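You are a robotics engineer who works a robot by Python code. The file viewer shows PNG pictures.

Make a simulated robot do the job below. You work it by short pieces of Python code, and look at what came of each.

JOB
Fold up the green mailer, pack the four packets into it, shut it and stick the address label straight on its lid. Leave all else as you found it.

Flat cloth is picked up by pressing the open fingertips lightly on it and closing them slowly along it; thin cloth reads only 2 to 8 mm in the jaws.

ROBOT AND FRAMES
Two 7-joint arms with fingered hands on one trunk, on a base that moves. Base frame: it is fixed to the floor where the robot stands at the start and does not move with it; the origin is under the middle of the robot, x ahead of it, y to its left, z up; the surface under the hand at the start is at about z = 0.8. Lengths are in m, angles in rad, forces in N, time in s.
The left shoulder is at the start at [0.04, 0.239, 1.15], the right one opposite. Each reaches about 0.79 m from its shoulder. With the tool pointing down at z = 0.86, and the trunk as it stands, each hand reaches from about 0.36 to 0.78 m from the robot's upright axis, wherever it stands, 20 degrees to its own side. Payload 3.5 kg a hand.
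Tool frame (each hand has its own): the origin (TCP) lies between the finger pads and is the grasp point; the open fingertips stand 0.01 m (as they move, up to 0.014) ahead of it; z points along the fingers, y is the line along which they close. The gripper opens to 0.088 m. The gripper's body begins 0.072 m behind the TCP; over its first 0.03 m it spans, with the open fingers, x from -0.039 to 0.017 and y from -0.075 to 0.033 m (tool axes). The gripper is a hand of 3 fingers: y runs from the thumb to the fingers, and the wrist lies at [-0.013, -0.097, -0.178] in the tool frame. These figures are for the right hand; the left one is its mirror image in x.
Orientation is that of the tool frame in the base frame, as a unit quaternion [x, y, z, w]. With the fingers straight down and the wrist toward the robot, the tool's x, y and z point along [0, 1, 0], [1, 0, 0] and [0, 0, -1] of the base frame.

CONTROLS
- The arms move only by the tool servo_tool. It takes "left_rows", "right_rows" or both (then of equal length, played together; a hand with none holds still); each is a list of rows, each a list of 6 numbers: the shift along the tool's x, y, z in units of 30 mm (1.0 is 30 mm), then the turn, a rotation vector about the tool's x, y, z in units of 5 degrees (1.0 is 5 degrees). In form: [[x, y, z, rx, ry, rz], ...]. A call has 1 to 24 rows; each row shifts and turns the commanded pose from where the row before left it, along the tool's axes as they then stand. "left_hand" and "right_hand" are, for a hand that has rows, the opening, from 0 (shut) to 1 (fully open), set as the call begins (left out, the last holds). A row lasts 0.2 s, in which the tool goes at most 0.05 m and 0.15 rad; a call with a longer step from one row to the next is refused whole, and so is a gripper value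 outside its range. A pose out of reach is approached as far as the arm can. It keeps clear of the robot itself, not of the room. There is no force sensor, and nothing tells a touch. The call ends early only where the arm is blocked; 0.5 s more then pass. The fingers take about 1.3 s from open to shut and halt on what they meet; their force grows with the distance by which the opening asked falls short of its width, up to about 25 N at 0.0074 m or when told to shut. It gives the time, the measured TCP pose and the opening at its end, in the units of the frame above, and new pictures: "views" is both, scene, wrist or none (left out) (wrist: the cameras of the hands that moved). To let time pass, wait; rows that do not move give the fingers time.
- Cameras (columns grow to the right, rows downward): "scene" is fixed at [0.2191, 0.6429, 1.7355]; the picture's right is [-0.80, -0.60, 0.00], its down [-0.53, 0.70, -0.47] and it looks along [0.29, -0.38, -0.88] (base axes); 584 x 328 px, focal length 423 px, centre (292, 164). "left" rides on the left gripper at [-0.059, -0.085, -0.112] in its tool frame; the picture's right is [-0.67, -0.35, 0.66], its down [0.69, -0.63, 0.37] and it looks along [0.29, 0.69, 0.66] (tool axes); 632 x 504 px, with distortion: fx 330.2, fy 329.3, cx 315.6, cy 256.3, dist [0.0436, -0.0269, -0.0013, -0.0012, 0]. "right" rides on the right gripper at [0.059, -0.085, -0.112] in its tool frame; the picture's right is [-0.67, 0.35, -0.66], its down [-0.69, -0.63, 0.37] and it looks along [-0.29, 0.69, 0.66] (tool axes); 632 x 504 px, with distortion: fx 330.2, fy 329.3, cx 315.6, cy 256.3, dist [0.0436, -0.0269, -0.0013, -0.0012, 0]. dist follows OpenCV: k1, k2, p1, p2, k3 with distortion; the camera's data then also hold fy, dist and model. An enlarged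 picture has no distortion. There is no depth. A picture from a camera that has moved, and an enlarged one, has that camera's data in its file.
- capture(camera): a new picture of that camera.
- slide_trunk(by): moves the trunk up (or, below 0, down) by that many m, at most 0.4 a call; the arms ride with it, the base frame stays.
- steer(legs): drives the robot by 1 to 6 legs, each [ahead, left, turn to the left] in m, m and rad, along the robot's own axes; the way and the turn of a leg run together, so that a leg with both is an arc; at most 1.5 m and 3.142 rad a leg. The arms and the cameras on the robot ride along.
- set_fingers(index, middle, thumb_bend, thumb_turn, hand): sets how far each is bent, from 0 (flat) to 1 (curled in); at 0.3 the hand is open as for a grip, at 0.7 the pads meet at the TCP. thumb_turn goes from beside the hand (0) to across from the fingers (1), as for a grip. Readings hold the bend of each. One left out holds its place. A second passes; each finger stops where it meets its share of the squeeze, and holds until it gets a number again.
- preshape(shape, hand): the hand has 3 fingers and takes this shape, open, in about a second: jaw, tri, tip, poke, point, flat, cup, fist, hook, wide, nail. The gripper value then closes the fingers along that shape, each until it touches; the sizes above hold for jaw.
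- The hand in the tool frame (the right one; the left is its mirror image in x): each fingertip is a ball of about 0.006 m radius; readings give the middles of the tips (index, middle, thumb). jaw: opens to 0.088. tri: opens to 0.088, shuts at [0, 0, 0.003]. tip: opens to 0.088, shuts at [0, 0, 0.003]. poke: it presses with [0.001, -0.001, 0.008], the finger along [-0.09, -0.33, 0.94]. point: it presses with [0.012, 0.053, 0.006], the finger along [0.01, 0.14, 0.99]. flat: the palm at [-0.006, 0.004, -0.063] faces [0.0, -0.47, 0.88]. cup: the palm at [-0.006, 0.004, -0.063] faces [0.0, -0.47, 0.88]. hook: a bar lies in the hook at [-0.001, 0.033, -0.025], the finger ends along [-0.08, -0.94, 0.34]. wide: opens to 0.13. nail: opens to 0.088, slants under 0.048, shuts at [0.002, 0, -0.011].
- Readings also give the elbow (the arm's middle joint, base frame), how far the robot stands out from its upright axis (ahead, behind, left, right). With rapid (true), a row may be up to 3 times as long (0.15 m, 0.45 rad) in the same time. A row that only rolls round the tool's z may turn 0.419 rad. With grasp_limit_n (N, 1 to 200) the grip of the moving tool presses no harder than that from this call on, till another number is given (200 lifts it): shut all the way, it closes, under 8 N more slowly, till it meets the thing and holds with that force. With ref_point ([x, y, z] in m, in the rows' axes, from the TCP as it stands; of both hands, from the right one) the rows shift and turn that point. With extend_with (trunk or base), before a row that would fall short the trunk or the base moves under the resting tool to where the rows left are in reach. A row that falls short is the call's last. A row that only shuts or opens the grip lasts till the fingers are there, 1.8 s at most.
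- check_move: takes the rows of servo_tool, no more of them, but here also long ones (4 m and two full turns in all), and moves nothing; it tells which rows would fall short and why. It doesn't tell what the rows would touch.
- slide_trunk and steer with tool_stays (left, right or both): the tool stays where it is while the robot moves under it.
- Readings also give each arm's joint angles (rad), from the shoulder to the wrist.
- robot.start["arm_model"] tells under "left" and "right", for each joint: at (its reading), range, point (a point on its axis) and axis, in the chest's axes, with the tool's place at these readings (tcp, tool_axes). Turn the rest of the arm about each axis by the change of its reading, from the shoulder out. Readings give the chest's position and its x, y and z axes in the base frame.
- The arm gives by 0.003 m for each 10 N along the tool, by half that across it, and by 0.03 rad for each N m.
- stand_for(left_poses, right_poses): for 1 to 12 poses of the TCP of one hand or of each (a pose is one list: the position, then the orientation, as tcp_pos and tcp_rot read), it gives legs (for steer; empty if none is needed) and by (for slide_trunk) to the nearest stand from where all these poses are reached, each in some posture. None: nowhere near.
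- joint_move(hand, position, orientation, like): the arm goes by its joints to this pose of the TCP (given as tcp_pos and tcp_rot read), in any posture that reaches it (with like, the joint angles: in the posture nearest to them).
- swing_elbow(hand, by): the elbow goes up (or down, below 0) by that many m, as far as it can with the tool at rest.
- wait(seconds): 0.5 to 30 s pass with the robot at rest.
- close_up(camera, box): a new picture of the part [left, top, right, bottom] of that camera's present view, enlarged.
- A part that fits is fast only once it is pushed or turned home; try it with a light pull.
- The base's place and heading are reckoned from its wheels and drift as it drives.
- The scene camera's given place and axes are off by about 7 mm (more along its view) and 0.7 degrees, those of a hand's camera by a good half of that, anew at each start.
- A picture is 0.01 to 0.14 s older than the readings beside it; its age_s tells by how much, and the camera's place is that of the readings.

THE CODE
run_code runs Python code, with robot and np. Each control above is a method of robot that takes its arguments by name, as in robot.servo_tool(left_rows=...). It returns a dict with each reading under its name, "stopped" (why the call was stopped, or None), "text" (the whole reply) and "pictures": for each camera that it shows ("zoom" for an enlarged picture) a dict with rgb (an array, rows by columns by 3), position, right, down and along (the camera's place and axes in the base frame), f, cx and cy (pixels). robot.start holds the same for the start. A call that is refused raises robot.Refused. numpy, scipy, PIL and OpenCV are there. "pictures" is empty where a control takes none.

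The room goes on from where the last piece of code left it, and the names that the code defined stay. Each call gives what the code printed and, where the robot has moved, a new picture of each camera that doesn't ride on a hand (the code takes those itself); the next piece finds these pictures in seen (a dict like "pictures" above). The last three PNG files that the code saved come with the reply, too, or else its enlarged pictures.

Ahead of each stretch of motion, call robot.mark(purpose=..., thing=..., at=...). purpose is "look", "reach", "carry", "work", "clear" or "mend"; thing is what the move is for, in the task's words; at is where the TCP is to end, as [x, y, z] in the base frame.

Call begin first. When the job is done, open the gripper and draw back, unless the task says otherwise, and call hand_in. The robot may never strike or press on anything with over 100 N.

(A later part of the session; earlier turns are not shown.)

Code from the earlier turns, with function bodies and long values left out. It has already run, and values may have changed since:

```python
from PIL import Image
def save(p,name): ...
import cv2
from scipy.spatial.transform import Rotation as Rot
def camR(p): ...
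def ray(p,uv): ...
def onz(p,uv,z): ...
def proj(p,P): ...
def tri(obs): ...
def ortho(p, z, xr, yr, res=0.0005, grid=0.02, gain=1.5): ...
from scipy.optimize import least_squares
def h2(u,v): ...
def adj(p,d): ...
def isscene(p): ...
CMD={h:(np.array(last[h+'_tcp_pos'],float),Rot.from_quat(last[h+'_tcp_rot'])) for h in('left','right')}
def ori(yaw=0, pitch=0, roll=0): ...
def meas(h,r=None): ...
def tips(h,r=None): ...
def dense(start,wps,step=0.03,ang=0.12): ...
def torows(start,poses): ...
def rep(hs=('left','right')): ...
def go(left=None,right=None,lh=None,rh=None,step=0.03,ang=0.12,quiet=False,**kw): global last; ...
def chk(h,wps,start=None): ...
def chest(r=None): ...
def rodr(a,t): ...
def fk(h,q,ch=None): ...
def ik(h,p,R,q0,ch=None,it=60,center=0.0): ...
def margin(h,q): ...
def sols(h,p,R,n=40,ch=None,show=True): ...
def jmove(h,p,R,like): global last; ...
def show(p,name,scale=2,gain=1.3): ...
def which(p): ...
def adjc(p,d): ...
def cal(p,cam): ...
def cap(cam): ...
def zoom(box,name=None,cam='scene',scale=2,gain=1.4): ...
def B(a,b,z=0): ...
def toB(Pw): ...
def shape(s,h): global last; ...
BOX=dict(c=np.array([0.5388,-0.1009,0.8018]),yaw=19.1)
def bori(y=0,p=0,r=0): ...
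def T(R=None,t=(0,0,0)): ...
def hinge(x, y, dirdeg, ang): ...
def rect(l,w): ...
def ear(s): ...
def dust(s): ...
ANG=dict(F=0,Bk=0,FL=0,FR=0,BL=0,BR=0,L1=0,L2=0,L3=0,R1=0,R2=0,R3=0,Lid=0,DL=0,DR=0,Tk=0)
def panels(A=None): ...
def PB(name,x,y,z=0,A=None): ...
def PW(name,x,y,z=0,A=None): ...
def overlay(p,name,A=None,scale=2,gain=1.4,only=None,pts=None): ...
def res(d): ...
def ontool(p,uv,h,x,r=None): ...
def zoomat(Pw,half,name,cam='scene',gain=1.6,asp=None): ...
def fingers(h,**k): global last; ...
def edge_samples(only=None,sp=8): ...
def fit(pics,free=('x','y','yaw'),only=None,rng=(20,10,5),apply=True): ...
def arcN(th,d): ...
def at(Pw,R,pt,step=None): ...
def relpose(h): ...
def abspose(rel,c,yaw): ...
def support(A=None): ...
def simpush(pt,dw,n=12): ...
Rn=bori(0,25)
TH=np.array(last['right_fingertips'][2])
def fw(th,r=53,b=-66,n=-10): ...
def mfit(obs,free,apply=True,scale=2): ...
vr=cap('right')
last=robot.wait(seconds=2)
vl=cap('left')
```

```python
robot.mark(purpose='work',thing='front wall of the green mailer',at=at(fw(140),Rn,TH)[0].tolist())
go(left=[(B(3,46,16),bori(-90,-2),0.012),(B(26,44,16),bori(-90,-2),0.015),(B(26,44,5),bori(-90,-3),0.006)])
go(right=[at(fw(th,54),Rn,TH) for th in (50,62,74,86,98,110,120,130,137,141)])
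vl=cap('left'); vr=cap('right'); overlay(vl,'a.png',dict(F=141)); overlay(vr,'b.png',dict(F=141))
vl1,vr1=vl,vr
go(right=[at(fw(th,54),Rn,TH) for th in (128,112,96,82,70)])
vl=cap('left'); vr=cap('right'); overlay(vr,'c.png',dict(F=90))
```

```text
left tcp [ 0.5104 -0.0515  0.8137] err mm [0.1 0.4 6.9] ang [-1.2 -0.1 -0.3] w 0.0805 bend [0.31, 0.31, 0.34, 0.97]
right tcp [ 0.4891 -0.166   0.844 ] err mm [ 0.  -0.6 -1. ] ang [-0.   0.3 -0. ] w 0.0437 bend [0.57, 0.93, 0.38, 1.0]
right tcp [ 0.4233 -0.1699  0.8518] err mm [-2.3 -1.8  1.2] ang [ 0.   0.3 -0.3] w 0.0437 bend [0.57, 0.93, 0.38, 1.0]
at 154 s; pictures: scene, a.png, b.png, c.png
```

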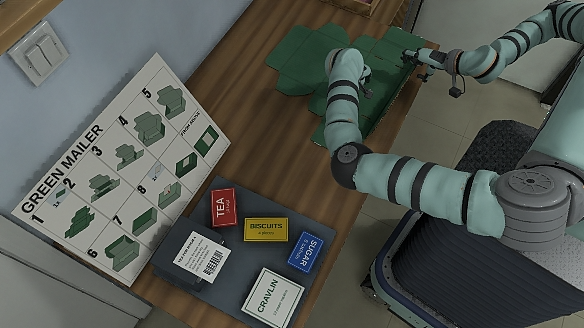

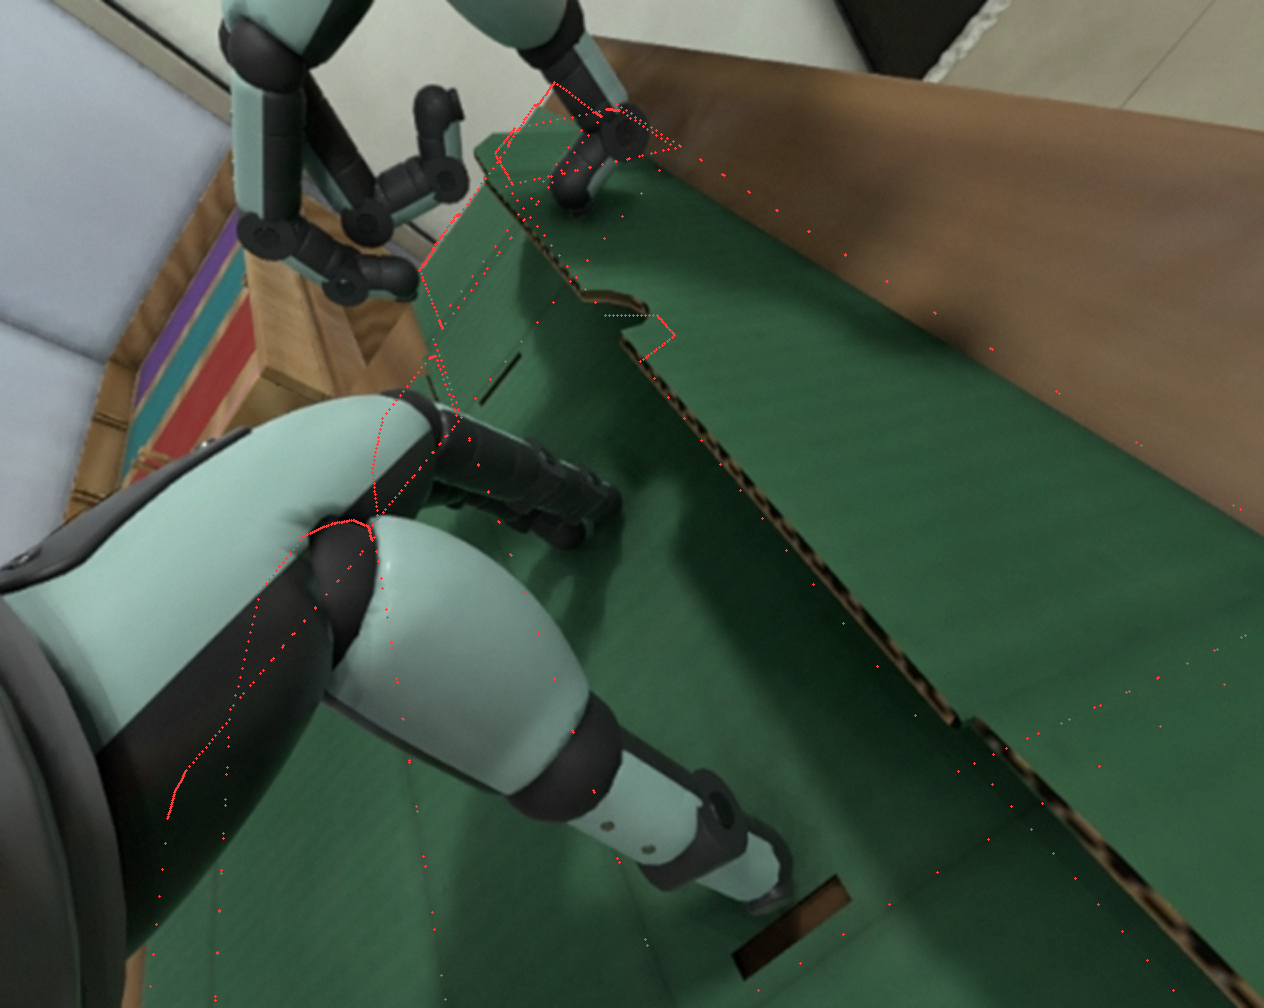

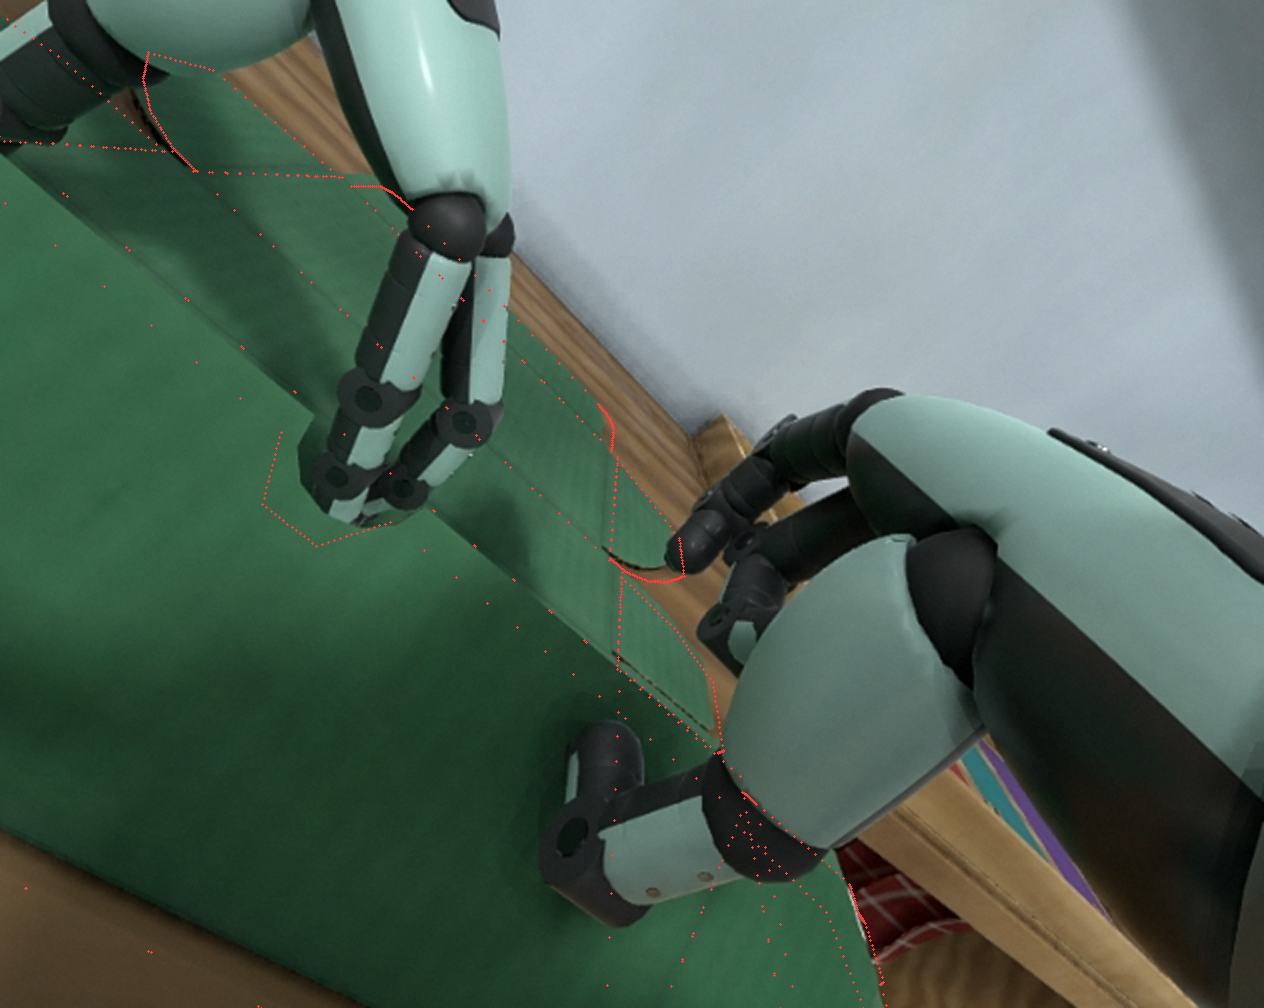

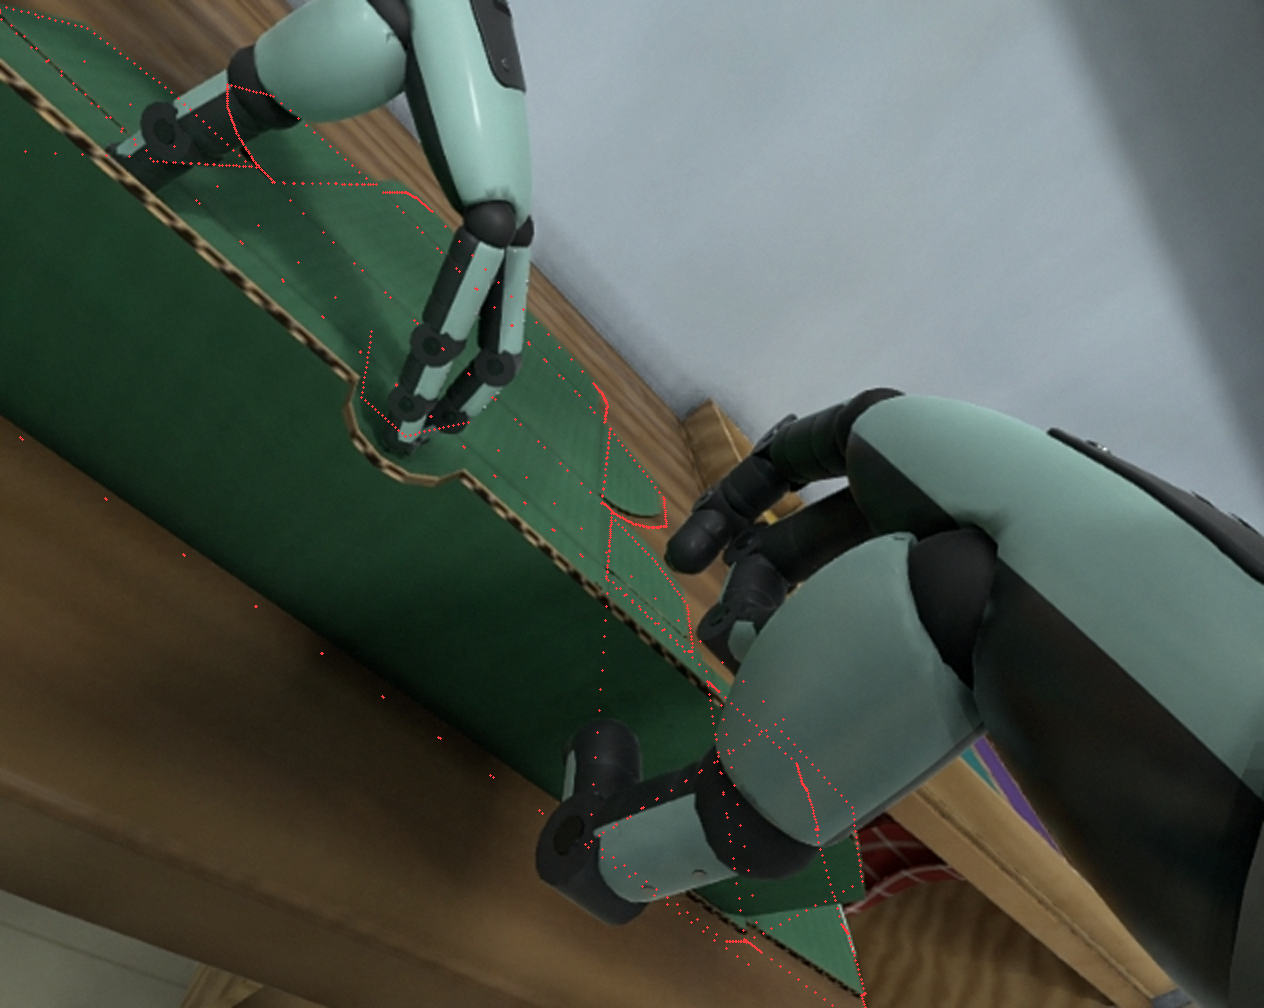

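```python
ANG['F']=135
mfit([(vl1,'base',(20.5,102.3),(836,874)),(vl1,'base',(20.5,106.7),(852,899)),(vl1,'base',(47.1,106.7),(744,981)),(vl1,'base',(47.1,102.3),(731,955)),(vl1,'base',(-47.3,-104.5),(590,262))][:4]+[(vl1,'base',(20.4,-104.5),(520,355)),(vl1,'base',(47.3,-104.5),(482,404)),
(vl1,'F',(63.7,-108.3),(950,721)),(vl1,'F',(63.7,-11),(621,341)),(vl1,'F',(63.7,11),(582,298)),(vr1,'F',(63.7,-11,-3),(315,415)),(vr1,'F',(63.7,11,-3),(424,508)),(vr1,'Lid',(0,-100.5),(603,547))],('x','y','yaw','F'))
print(BOX)
ANG['F']=80
mfit([(vr,'F',(63.7,-11),(358,377)),(vr,'F',(63.7,11),(465,471))],('F',))
overlay(vl,'a.png'); overlay(vr,'b.png')
zs=zoom([260,0,460,170]); overlay(zs,'c.png')
```

```text
{'x': 4.5, 'y': -1.1, 'yaw': 2.1, 'F': 134.5} res mm 1.0
{'c': array([ 0.4907, -0.0981,  0.8018]), 'yaw': 4.5329935633021705}
{'F': 75.0} res mm 0.5
at 156 s; pictures: a.png, b.png, c.png
```

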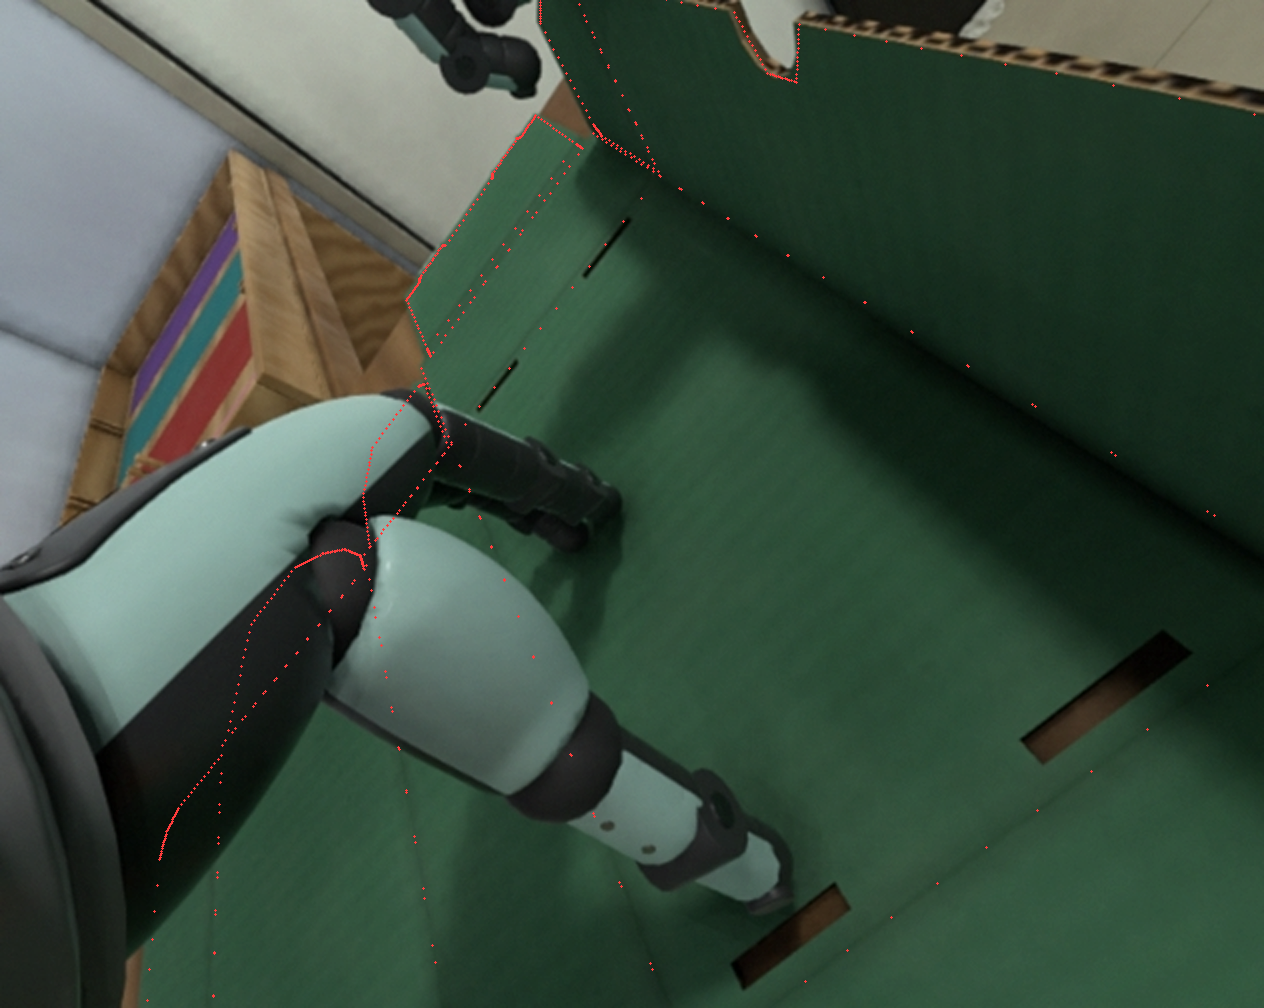

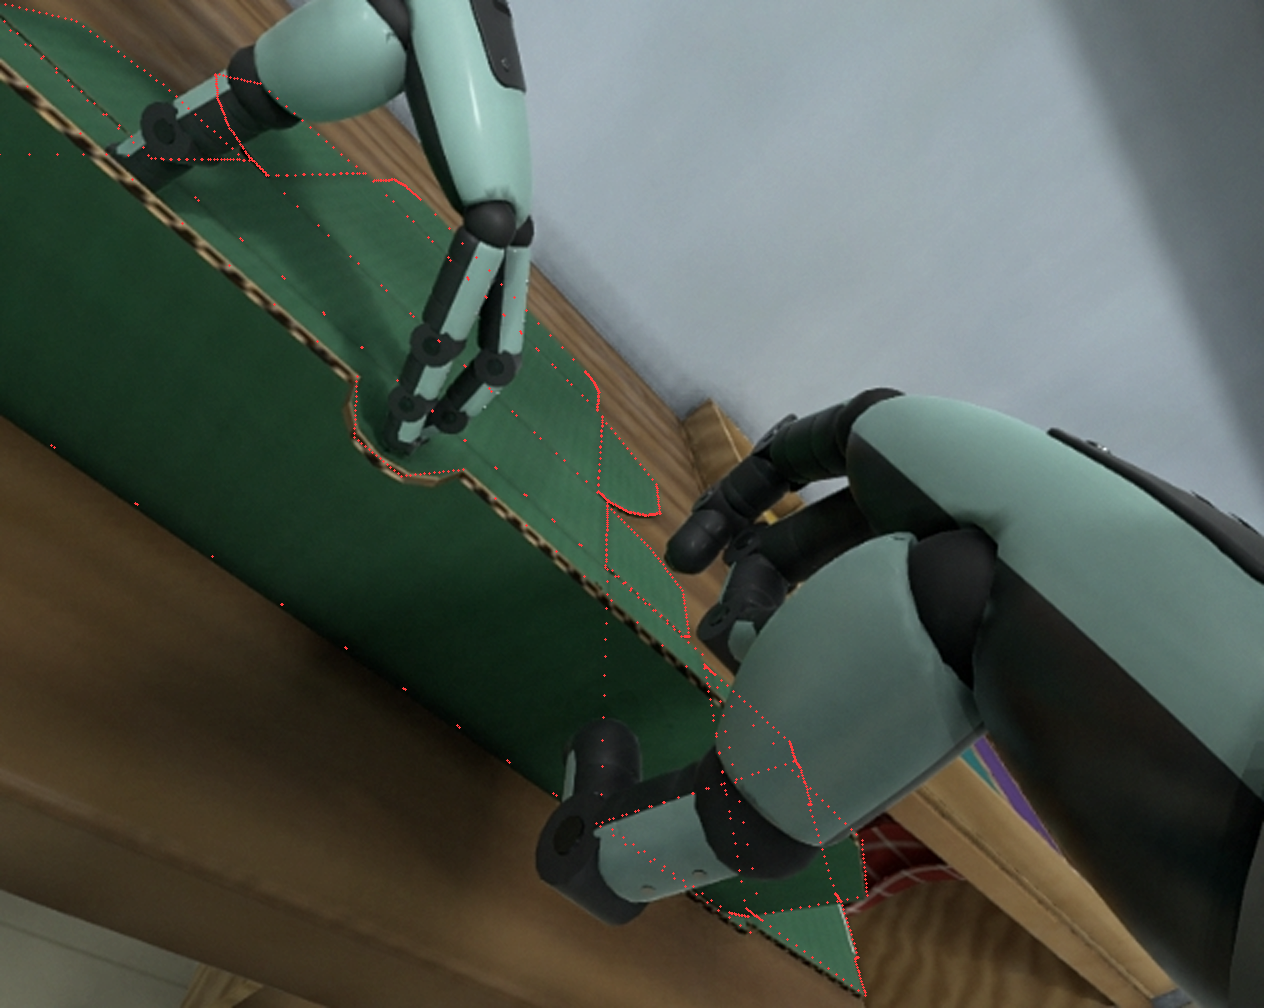

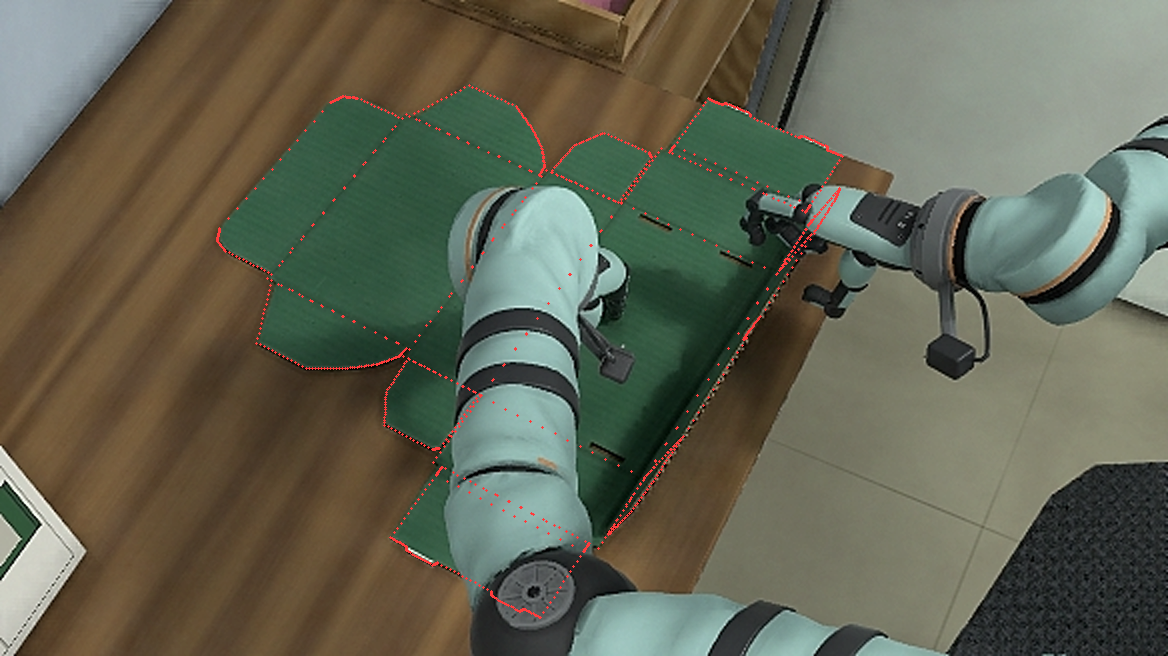

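```python
print(toB(tips('left')),toB(CMD['left'][0]))
robot.mark(purpose='work',thing='front wall of the green mailer',at=at(fw(162,54,-55),Rn,TH)[0].tolist())
pL=CMD['left'][0]; yL=2.43-90
go(left=[(pL,ori(yL,-1.6))],right=[at(fw(th,54,-55),Rn,TH) for th in (70,76,82,88,94,100,105,110,115,120,125)])
print(toB(tips('left')),last['right_fingertips'])
vl1=cap('left'); overlay(vl1,'a.png',dict(F=125))
go(left=[(pL+[0,0,0.016],ori(yL,-1.6),0.004)])
last=robot.wait(seconds=1)
vl=cap('left'); overlay(vl,'b.png',dict(F=125))
```

```text
[[17.3664 -4.1895  7.2574]
 [31.5032 -6.1975  6.6501]
 [24.8842 93.2547 10.1926]] [23.2267 44.4899  5.    ]
left tcp [ 0.5117 -0.0537  0.8132] err mm [ 1.4 -1.8  6.4] ang [-1.1 -0.4  0.3] w 0.0816 bend [0.31, 0.3, 0.34, 0.97]
right tcp [ 0.4816 -0.1576  0.8529] err mm [-0.7 -0.1 -0.3] ang [-0.   0.3 -0.1] w 0.0442 bend [0.57, 0.93, 0.38, 1.0]
[[18.1995 -5.0443  8.6951]
 [32.8329 -7.8825  6.3674]
 [25.1355 92.484   9.4863]] [[0.0006, 0.0276, -0.0106], [-0.0083, -0.0022, -0.0402], [-0.0012, -0.029, -0.0109]]
left tcp [ 0.5089 -0.051   0.8216] err mm [-1.4  0.9 -1.2] ang [ 0.2 -0.   0.1] w 0.0818 bend [0.31, 0.3, 0.34, 0.97]
at 166 s; pictures: scene, a.png, b.png
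```

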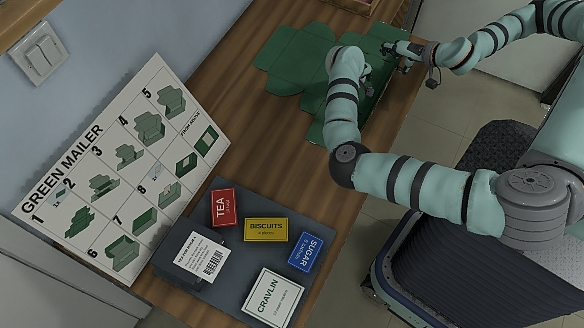

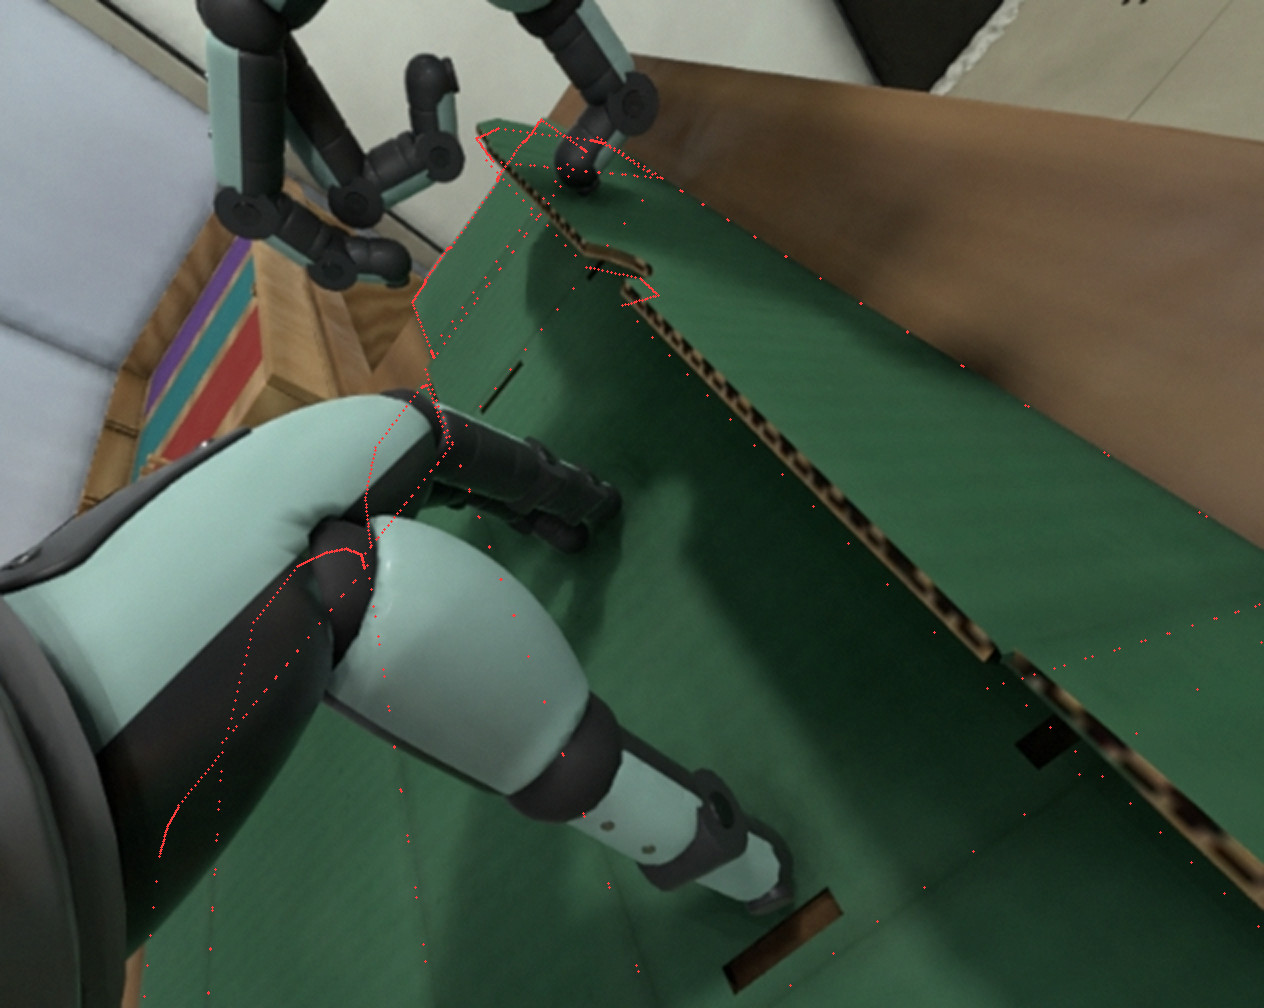

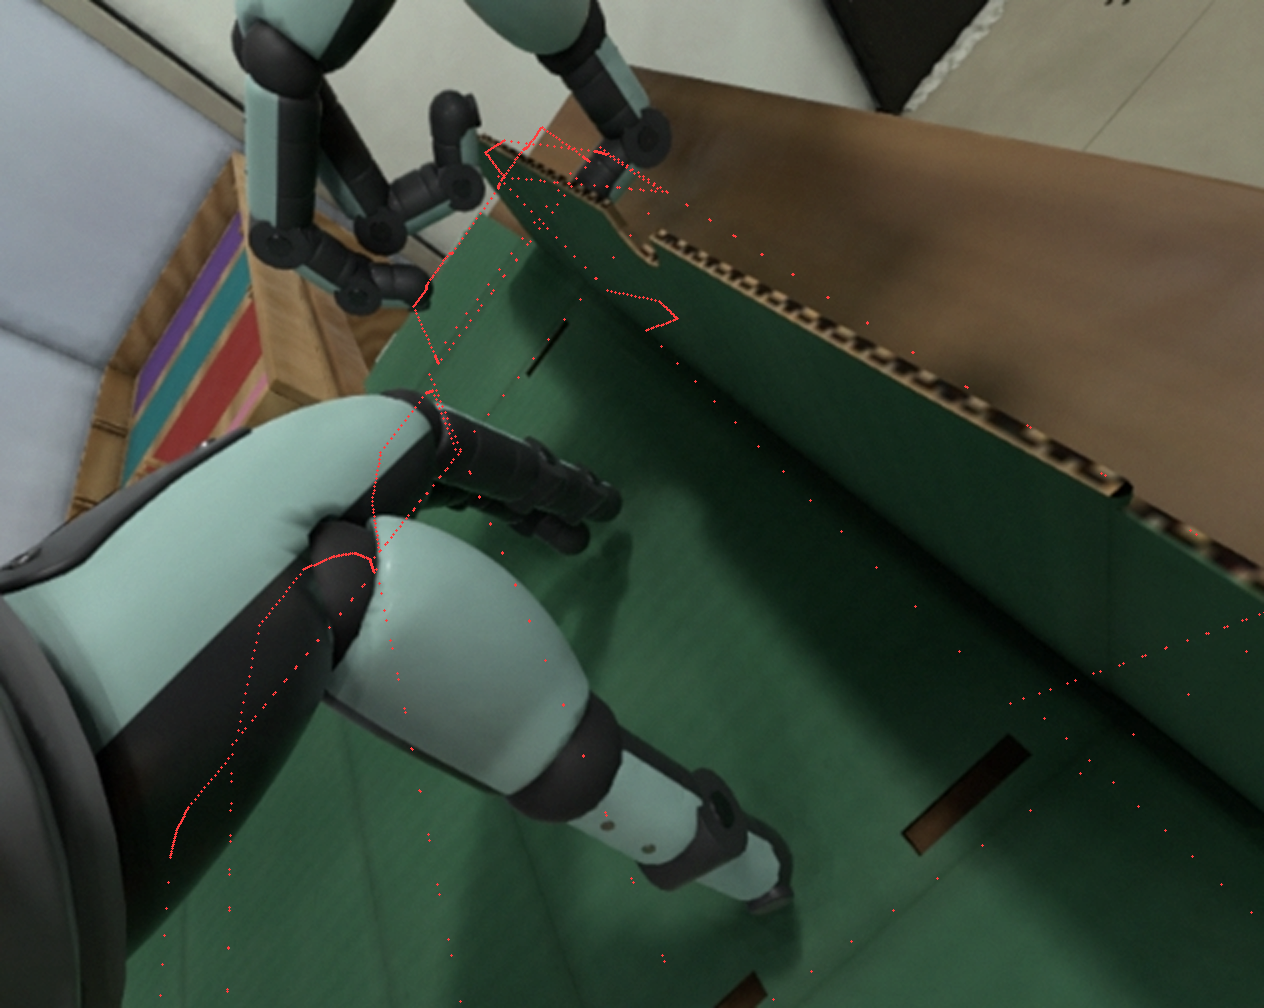

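```python
BOX['c'][:2]+=[0.03,0]; BOX['yaw']+=4; ANG['F']=85
mfit([(vl,'base',(-47.1,102.3),(1009,734)),(vl,'base',(-47.1,106.7),(1032,754)),(vl,'base',(-20.5,106.7),(920,856)),(vl,'base',(-20.5,102.3),(901,832)),(vl,'base',(-47.3,-104.5),(567,322)),(vl,'base',(-20.4,-104.5),(528,375)),
(vl,'F',(63.7,-108.3),(1110,497)),(vl,'F',(63.7,-11),(649,240))],('x','y','yaw','F'))
zs=zoom([250,0,450,170]); fit([zs],('x','y','yaw'),only=['L1','L3','Lid','DL','DR','Tk','BR','BL','R3'],apply=False); overlay(zs,'a.png'); print(BOX)
print(toB(tips('left')),toB(tips('right')))
```

```text
{'x': 3.5, 'y': 3.4, 'yaw': 0.4, 'F': 80.8} res mm 0.8
fit {'x': np.float64(1.07), 'y': np.float64(0.56), 'yaw': np.float64(0.04)} n [115] med 0.32
{'c': array([ 0.5242, -0.0947,  0.8018]), 'yaw': 8.952623207852405}
[[-18.3514  -1.4554  15.7693]
 [ -5.1499  -3.9827  13.6447]
 [ -3.5379  95.1431  18.8962]] [[-30.3186 -59.5524  71.6816]
 [-70.6668 -62.3903  86.0824]
 [-81.2509 -51.7495  48.2579]]
at 168 s; pictures: a.png
```

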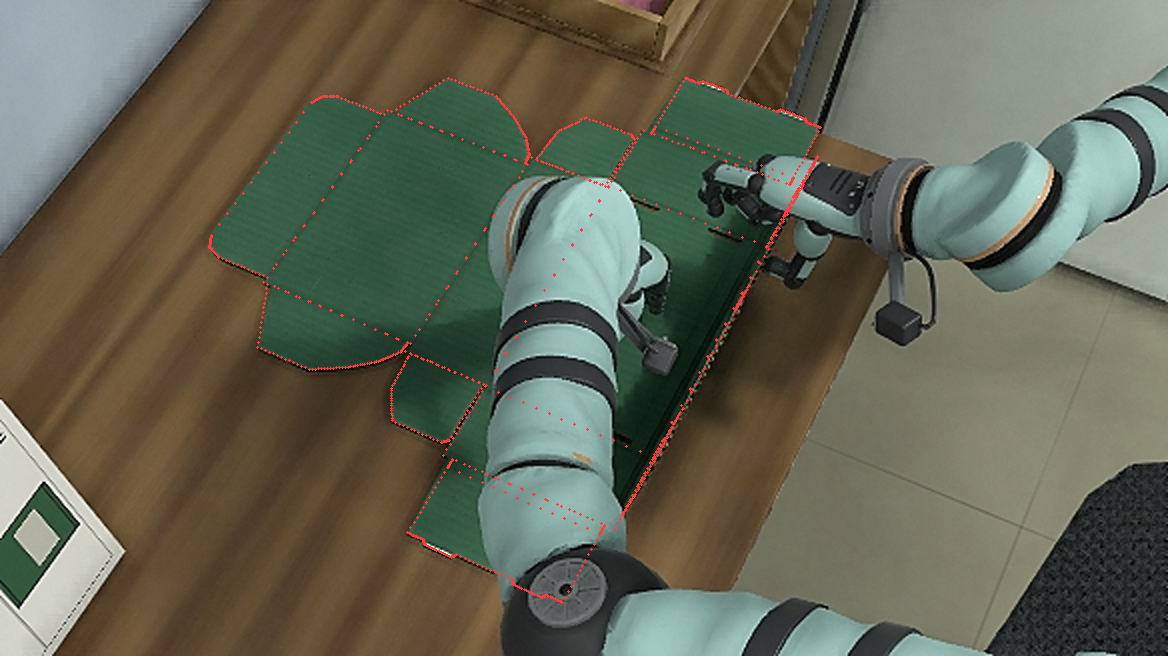

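```python
go(left=[(B(36,42,17),bori(-90,-1.6),0.015),(B(36,42,5),bori(-90,-1.6),0.006)],right=[at(fw(78,53,-53),bori(0,25),TH)])
Rn=bori(0,25)
go(right=[at(fw(th,54,-55),Rn,TH) for th in (88,98,108,118,127,134,139,144,149,153,157,161,165)])
print(toB(tips('left')),last['right_fingertips'])
vl1=cap('left'); overlay(vl1,'a.png',dict(F=163))
go(right=[at(fw(th,54,-55),Rn,TH) for th in (152,138,124,110,96,84)]+[at(B(-92,-50,50),bori(0,10),TH)])
vl=cap('left'); overlay(vl,'b.png',dict(F=90)); vr=cap('right'); overlay(vr,'c.png',dict(F=90))
```

```text
left tcp [ 0.5539 -0.0475  0.8121] err mm [0.7 0.1 5.3] ang [-0.8 -0.4  0.2] w 0.081 bend [0.31, 0.3, 0.34, 0.97]
right tcp [ 0.4767 -0.1572  0.852 ] err mm [-0.3  0.1 -1. ] ang [-0.2  0.2  0.1] w 0.0441 bend [0.57, 0.93, 0.38, 1.0]
right tcp [ 0.5422 -0.148   0.8379] err mm [-4.6  0.3 11. ] ang [-0.1  0.4  0.2] w 0.0432 bend [0.57, 0.93, 0.38, 1.0]
[[ 29.976   -6.2638   7.8175]
 [ 45.5258 -10.2765   7.8093]
 [ 32.696   91.4695   8.9555]] [[0.0006, 0.0276, -0.0106], [-0.0083, -0.0022, -0.0402], [-0.0006, -0.0267, -0.0126]]
right tcp [ 0.4703 -0.1547  0.8462] err mm [0.1 0.6 0.7] ang [-0.  -0.2 -0.1] w 0.0434 bend [0.57, 0.93, 0.38, 1.0]
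at 183 s; pictures: scene, a.png, b.png, c.png
```

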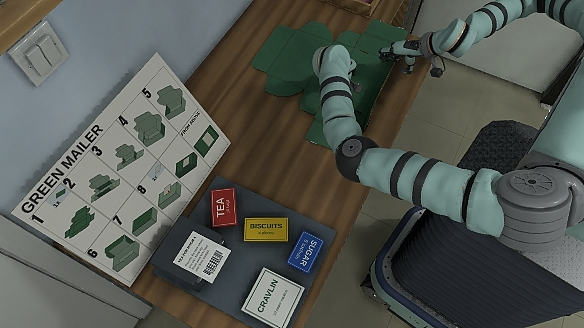

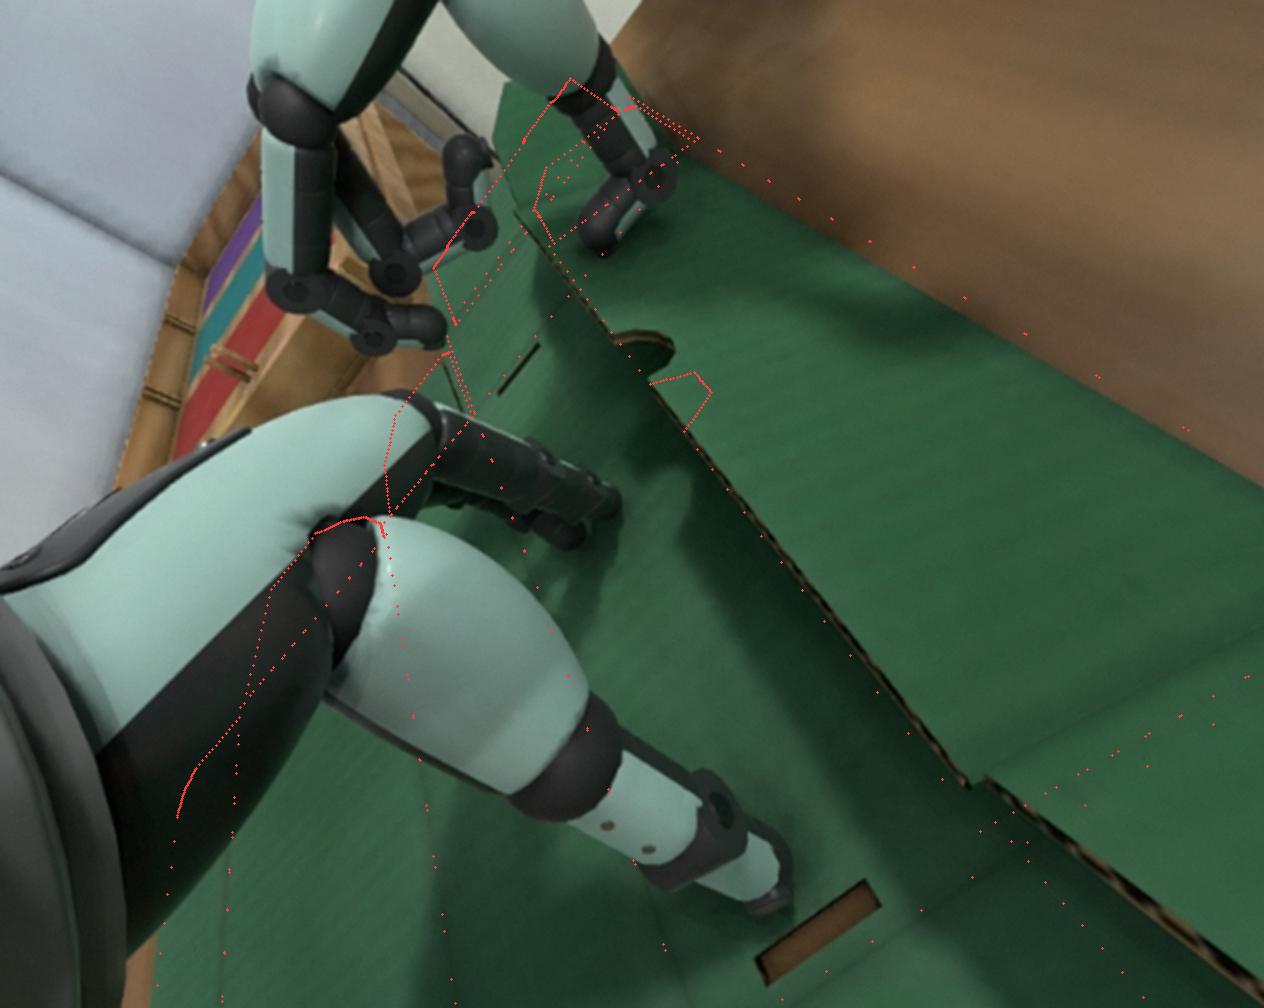

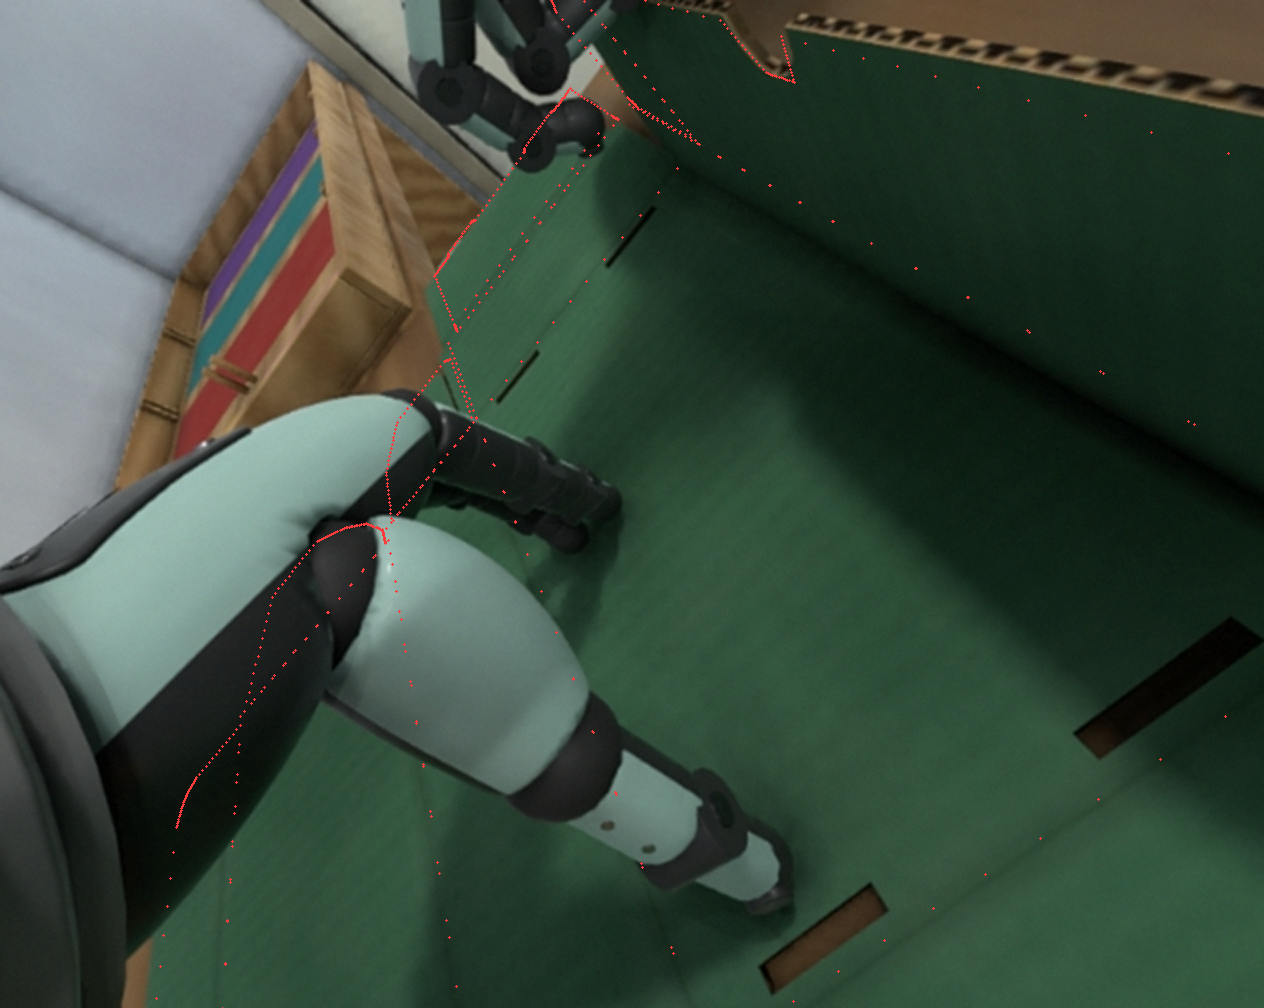

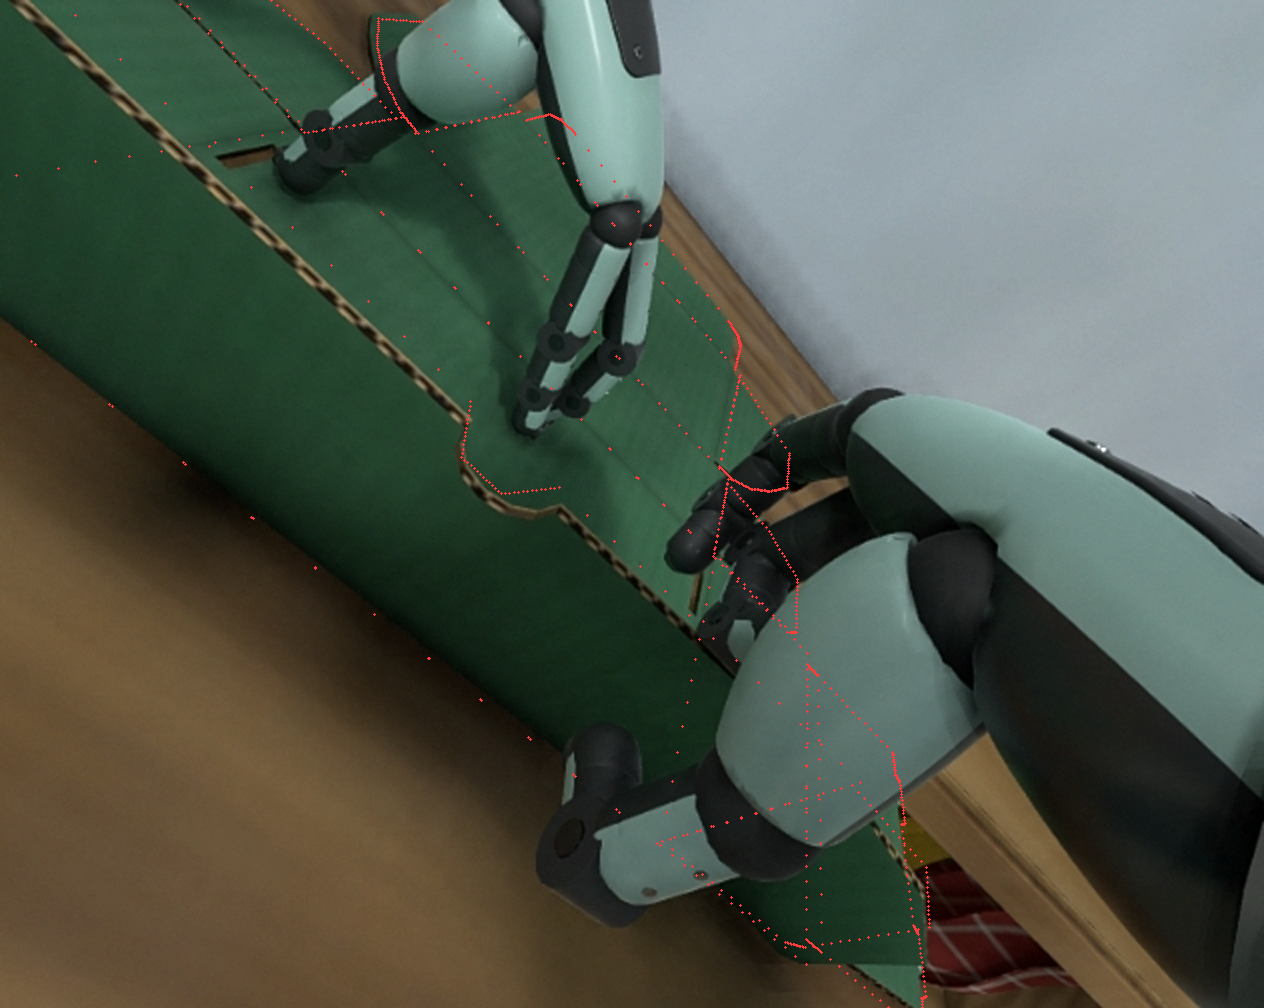

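```python
ANG['F']=150
mfit([(vl1,'base',(20.5,102.3),(865,879)),(vl1,'base',(20.5,106.7),(883,905)),(vl1,'base',(47.1,106.7),(767,987)),(vl1,'base',(47.1,102.3),(754,960)),(vl1,'base',(20.4,-104.5),(538,345)),(vl1,'base',(47.3,-104.5),(499,394)),
(vl1,'F',(63.7,-108.3),(966,788)),(vl1,'F',(63.7,-11),(648,384)),(vl1,'F',(63.7,11),(614,344))],('x','y','yaw','F'))
ANG['F']=85
mfit([(vl,'base',(20.5,102.3),(872,883)),(vl,'base',(20.5,106.7),(889,910)),(vl,'base',(47.1,106.7),(772,994)),(vl,'base',(47.1,102.3),(759,967)),(vl,'base',(20.4,-104.5),(538,352)),(vl,'base',(47.3,-104.5),(498,402)),(vl,'base',(-47.1,102.3),(1231,617)),(vl,'base',(-20.5,102.3),(1073,733)),
(vl,'F',(63.7,-11),(786,27)),(vr,'F',(63.7,-11),(468,420)),(vr,'F',(63.7,11),(561,505))],('x','y','yaw','F'))
print(BOX)
```

```text
{'x': 3.2, 'y': -0.5, 'yaw': 1.4, 'F': 148.3} res mm 1.2
{'x': 0.6, 'y': 0.6, 'yaw': -0.1, 'F': 84.1} res mm 0.7
{'c': array([ 0.5281, -0.0946,  0.8018]), 'yaw': 10.275694716376103}
at 183 s; pictures: none, as the robot has not moved
```

```python
def two_link(a,b,l1,l2,side):
    d=b-a; L=np.linalg.norm(d); L=min(L,l1+l2-1e-6); u=d/np.linalg.norm(d); n=side-u*(side@u); n/=np.linalg.norm(n)
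    x=(l1*l1-l2*l2+L*L)/(2*L); return a+u*x+n*np.sqrt(max(l1*l1-x*x,0))
def finger_pts(mcp,tip,l=(34.2,20.3,16)):
    d=tip-mcp; L=np.linalg.norm(d[1:]); best=None
    for t in np.linspace(0,1.9,60):
        an=np.array([0,t,t*1.7]); P_=np.cumsum(np.c_[np.cos(an),np.sin(an)]*np.array(l)[:,None],0); e=abs(np.linalg.norm(P_[-1])-L)
        if best is None or e<best[0]: best=(e,P_)
    P_=best[1]; a0=np.arctan2(-d[1],d[2])-np.arctan2(P_[-1,1],P_[-1,0]); c,s_=np.cos(a0),np.sin(a0); Q=P_@np.array([[c,s_],[-s_,c]])
    return [mcp]+[np.array([mcp[0]+d[0]*f,mcp[1]-q[1],mcp[2]+q[0]]) for q,f in zip(Q[:2],(0.5,0.78))]+[tip]
def hand_caps(tp,h):
    # tp: fingertips (m, that hand's tool frame). capsules in mm
    m=np.array([-1,1,1.]) if h=='left' else np.ones(3); tp=np.array(tp)*1000*m; C=[]
    for nm,mcp,t in(('idx',np.array([3,22,-60.5]),tp[0]),('mid',np.array([-14,23,-62.]),tp[1])):
        Q=finger_pts(mcp,t); C+=[(nm+'1',Q[0],Q[1],8),(nm+'2',Q[1],Q[2],7),(nm+'3',Q[2],Q[3],6)]
    cmc=np.array([0,-22,-82.]); t=tp[2]; mcp=two_link(cmc,t,34,np.clip(np.linalg.norm(t-cmc)-30,28,47),np.array([0,-1,0.1])); ip=two_link(mcp,t,26.4,21,np.array([0,-1,0.3]))
    C+=[('thb',cmc,cmc+(mcp-cmc)*0.65,16),('th1',mcp,ip,9.5),('th2',ip,t,7.3)]
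    for x in(1,-16): C+=[('palm',np.array([x,13,-70.]),np.array([x-2,-35,-113.]),16)]
    C+=[('flange',np.array([-13,-58,-126.]),np.array([-13,-66,-137.]),33),('wrist',np.array([-13,-66,-137.]),np.array([-13,-97,-178.]),39),('cam',np.array([60,-88,-115.]),np.array([63,-95,-122.]),20),('stalk',np.array([15,-62,-125.]),np.array([55,-92,-120.]),8)]
    return [(n,a*m,b*m,r) for n,a,b,r in C]
def hand_spheres(tp,h,sp=5):
    S=[];N=[]
    for n,a,b,r in hand_caps(tp,h):
        k=max(2,int(np.linalg.norm(b-a)/max(sp,r*0.5))+2)
        for q in np.linspace(a,b,k): S.append(np.r_[q,r]); N.append(n)
    return np.array(S),np.array(N)
def drawhands(p,name,scale=2):
    im=np.clip(cv2.resize(p['rgb'],None,fx=scale,fy=scale,interpolation=cv2.INTER_CUBIC)*1.4,0,255).astype(np.uint8)
    for h in('left','right'):
        t,R=meas(h)
        for n,a,b,r in hand_caps(last[h+'_fingertips'],h):
            for q in(a,b):
                Pw=t+R.apply(q/1000); u=proj(p,Pw)*scale; d=(Pw-p['position'])@p['along']
                if d>0.06 and np.abs(u).max()<3000: cv2.circle(im,(int(u[0]),int(u[1])),int(r/1000/d*p['f']*scale),(255,255,0),1)
    Image.fromarray(im).save(name)
zs=zoom([305,10,470,120]); drawhands(zs,'a.png'); drawhands(vr,'b.png')
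```

```text
at 185 s; pictures: a.png, b.png
```

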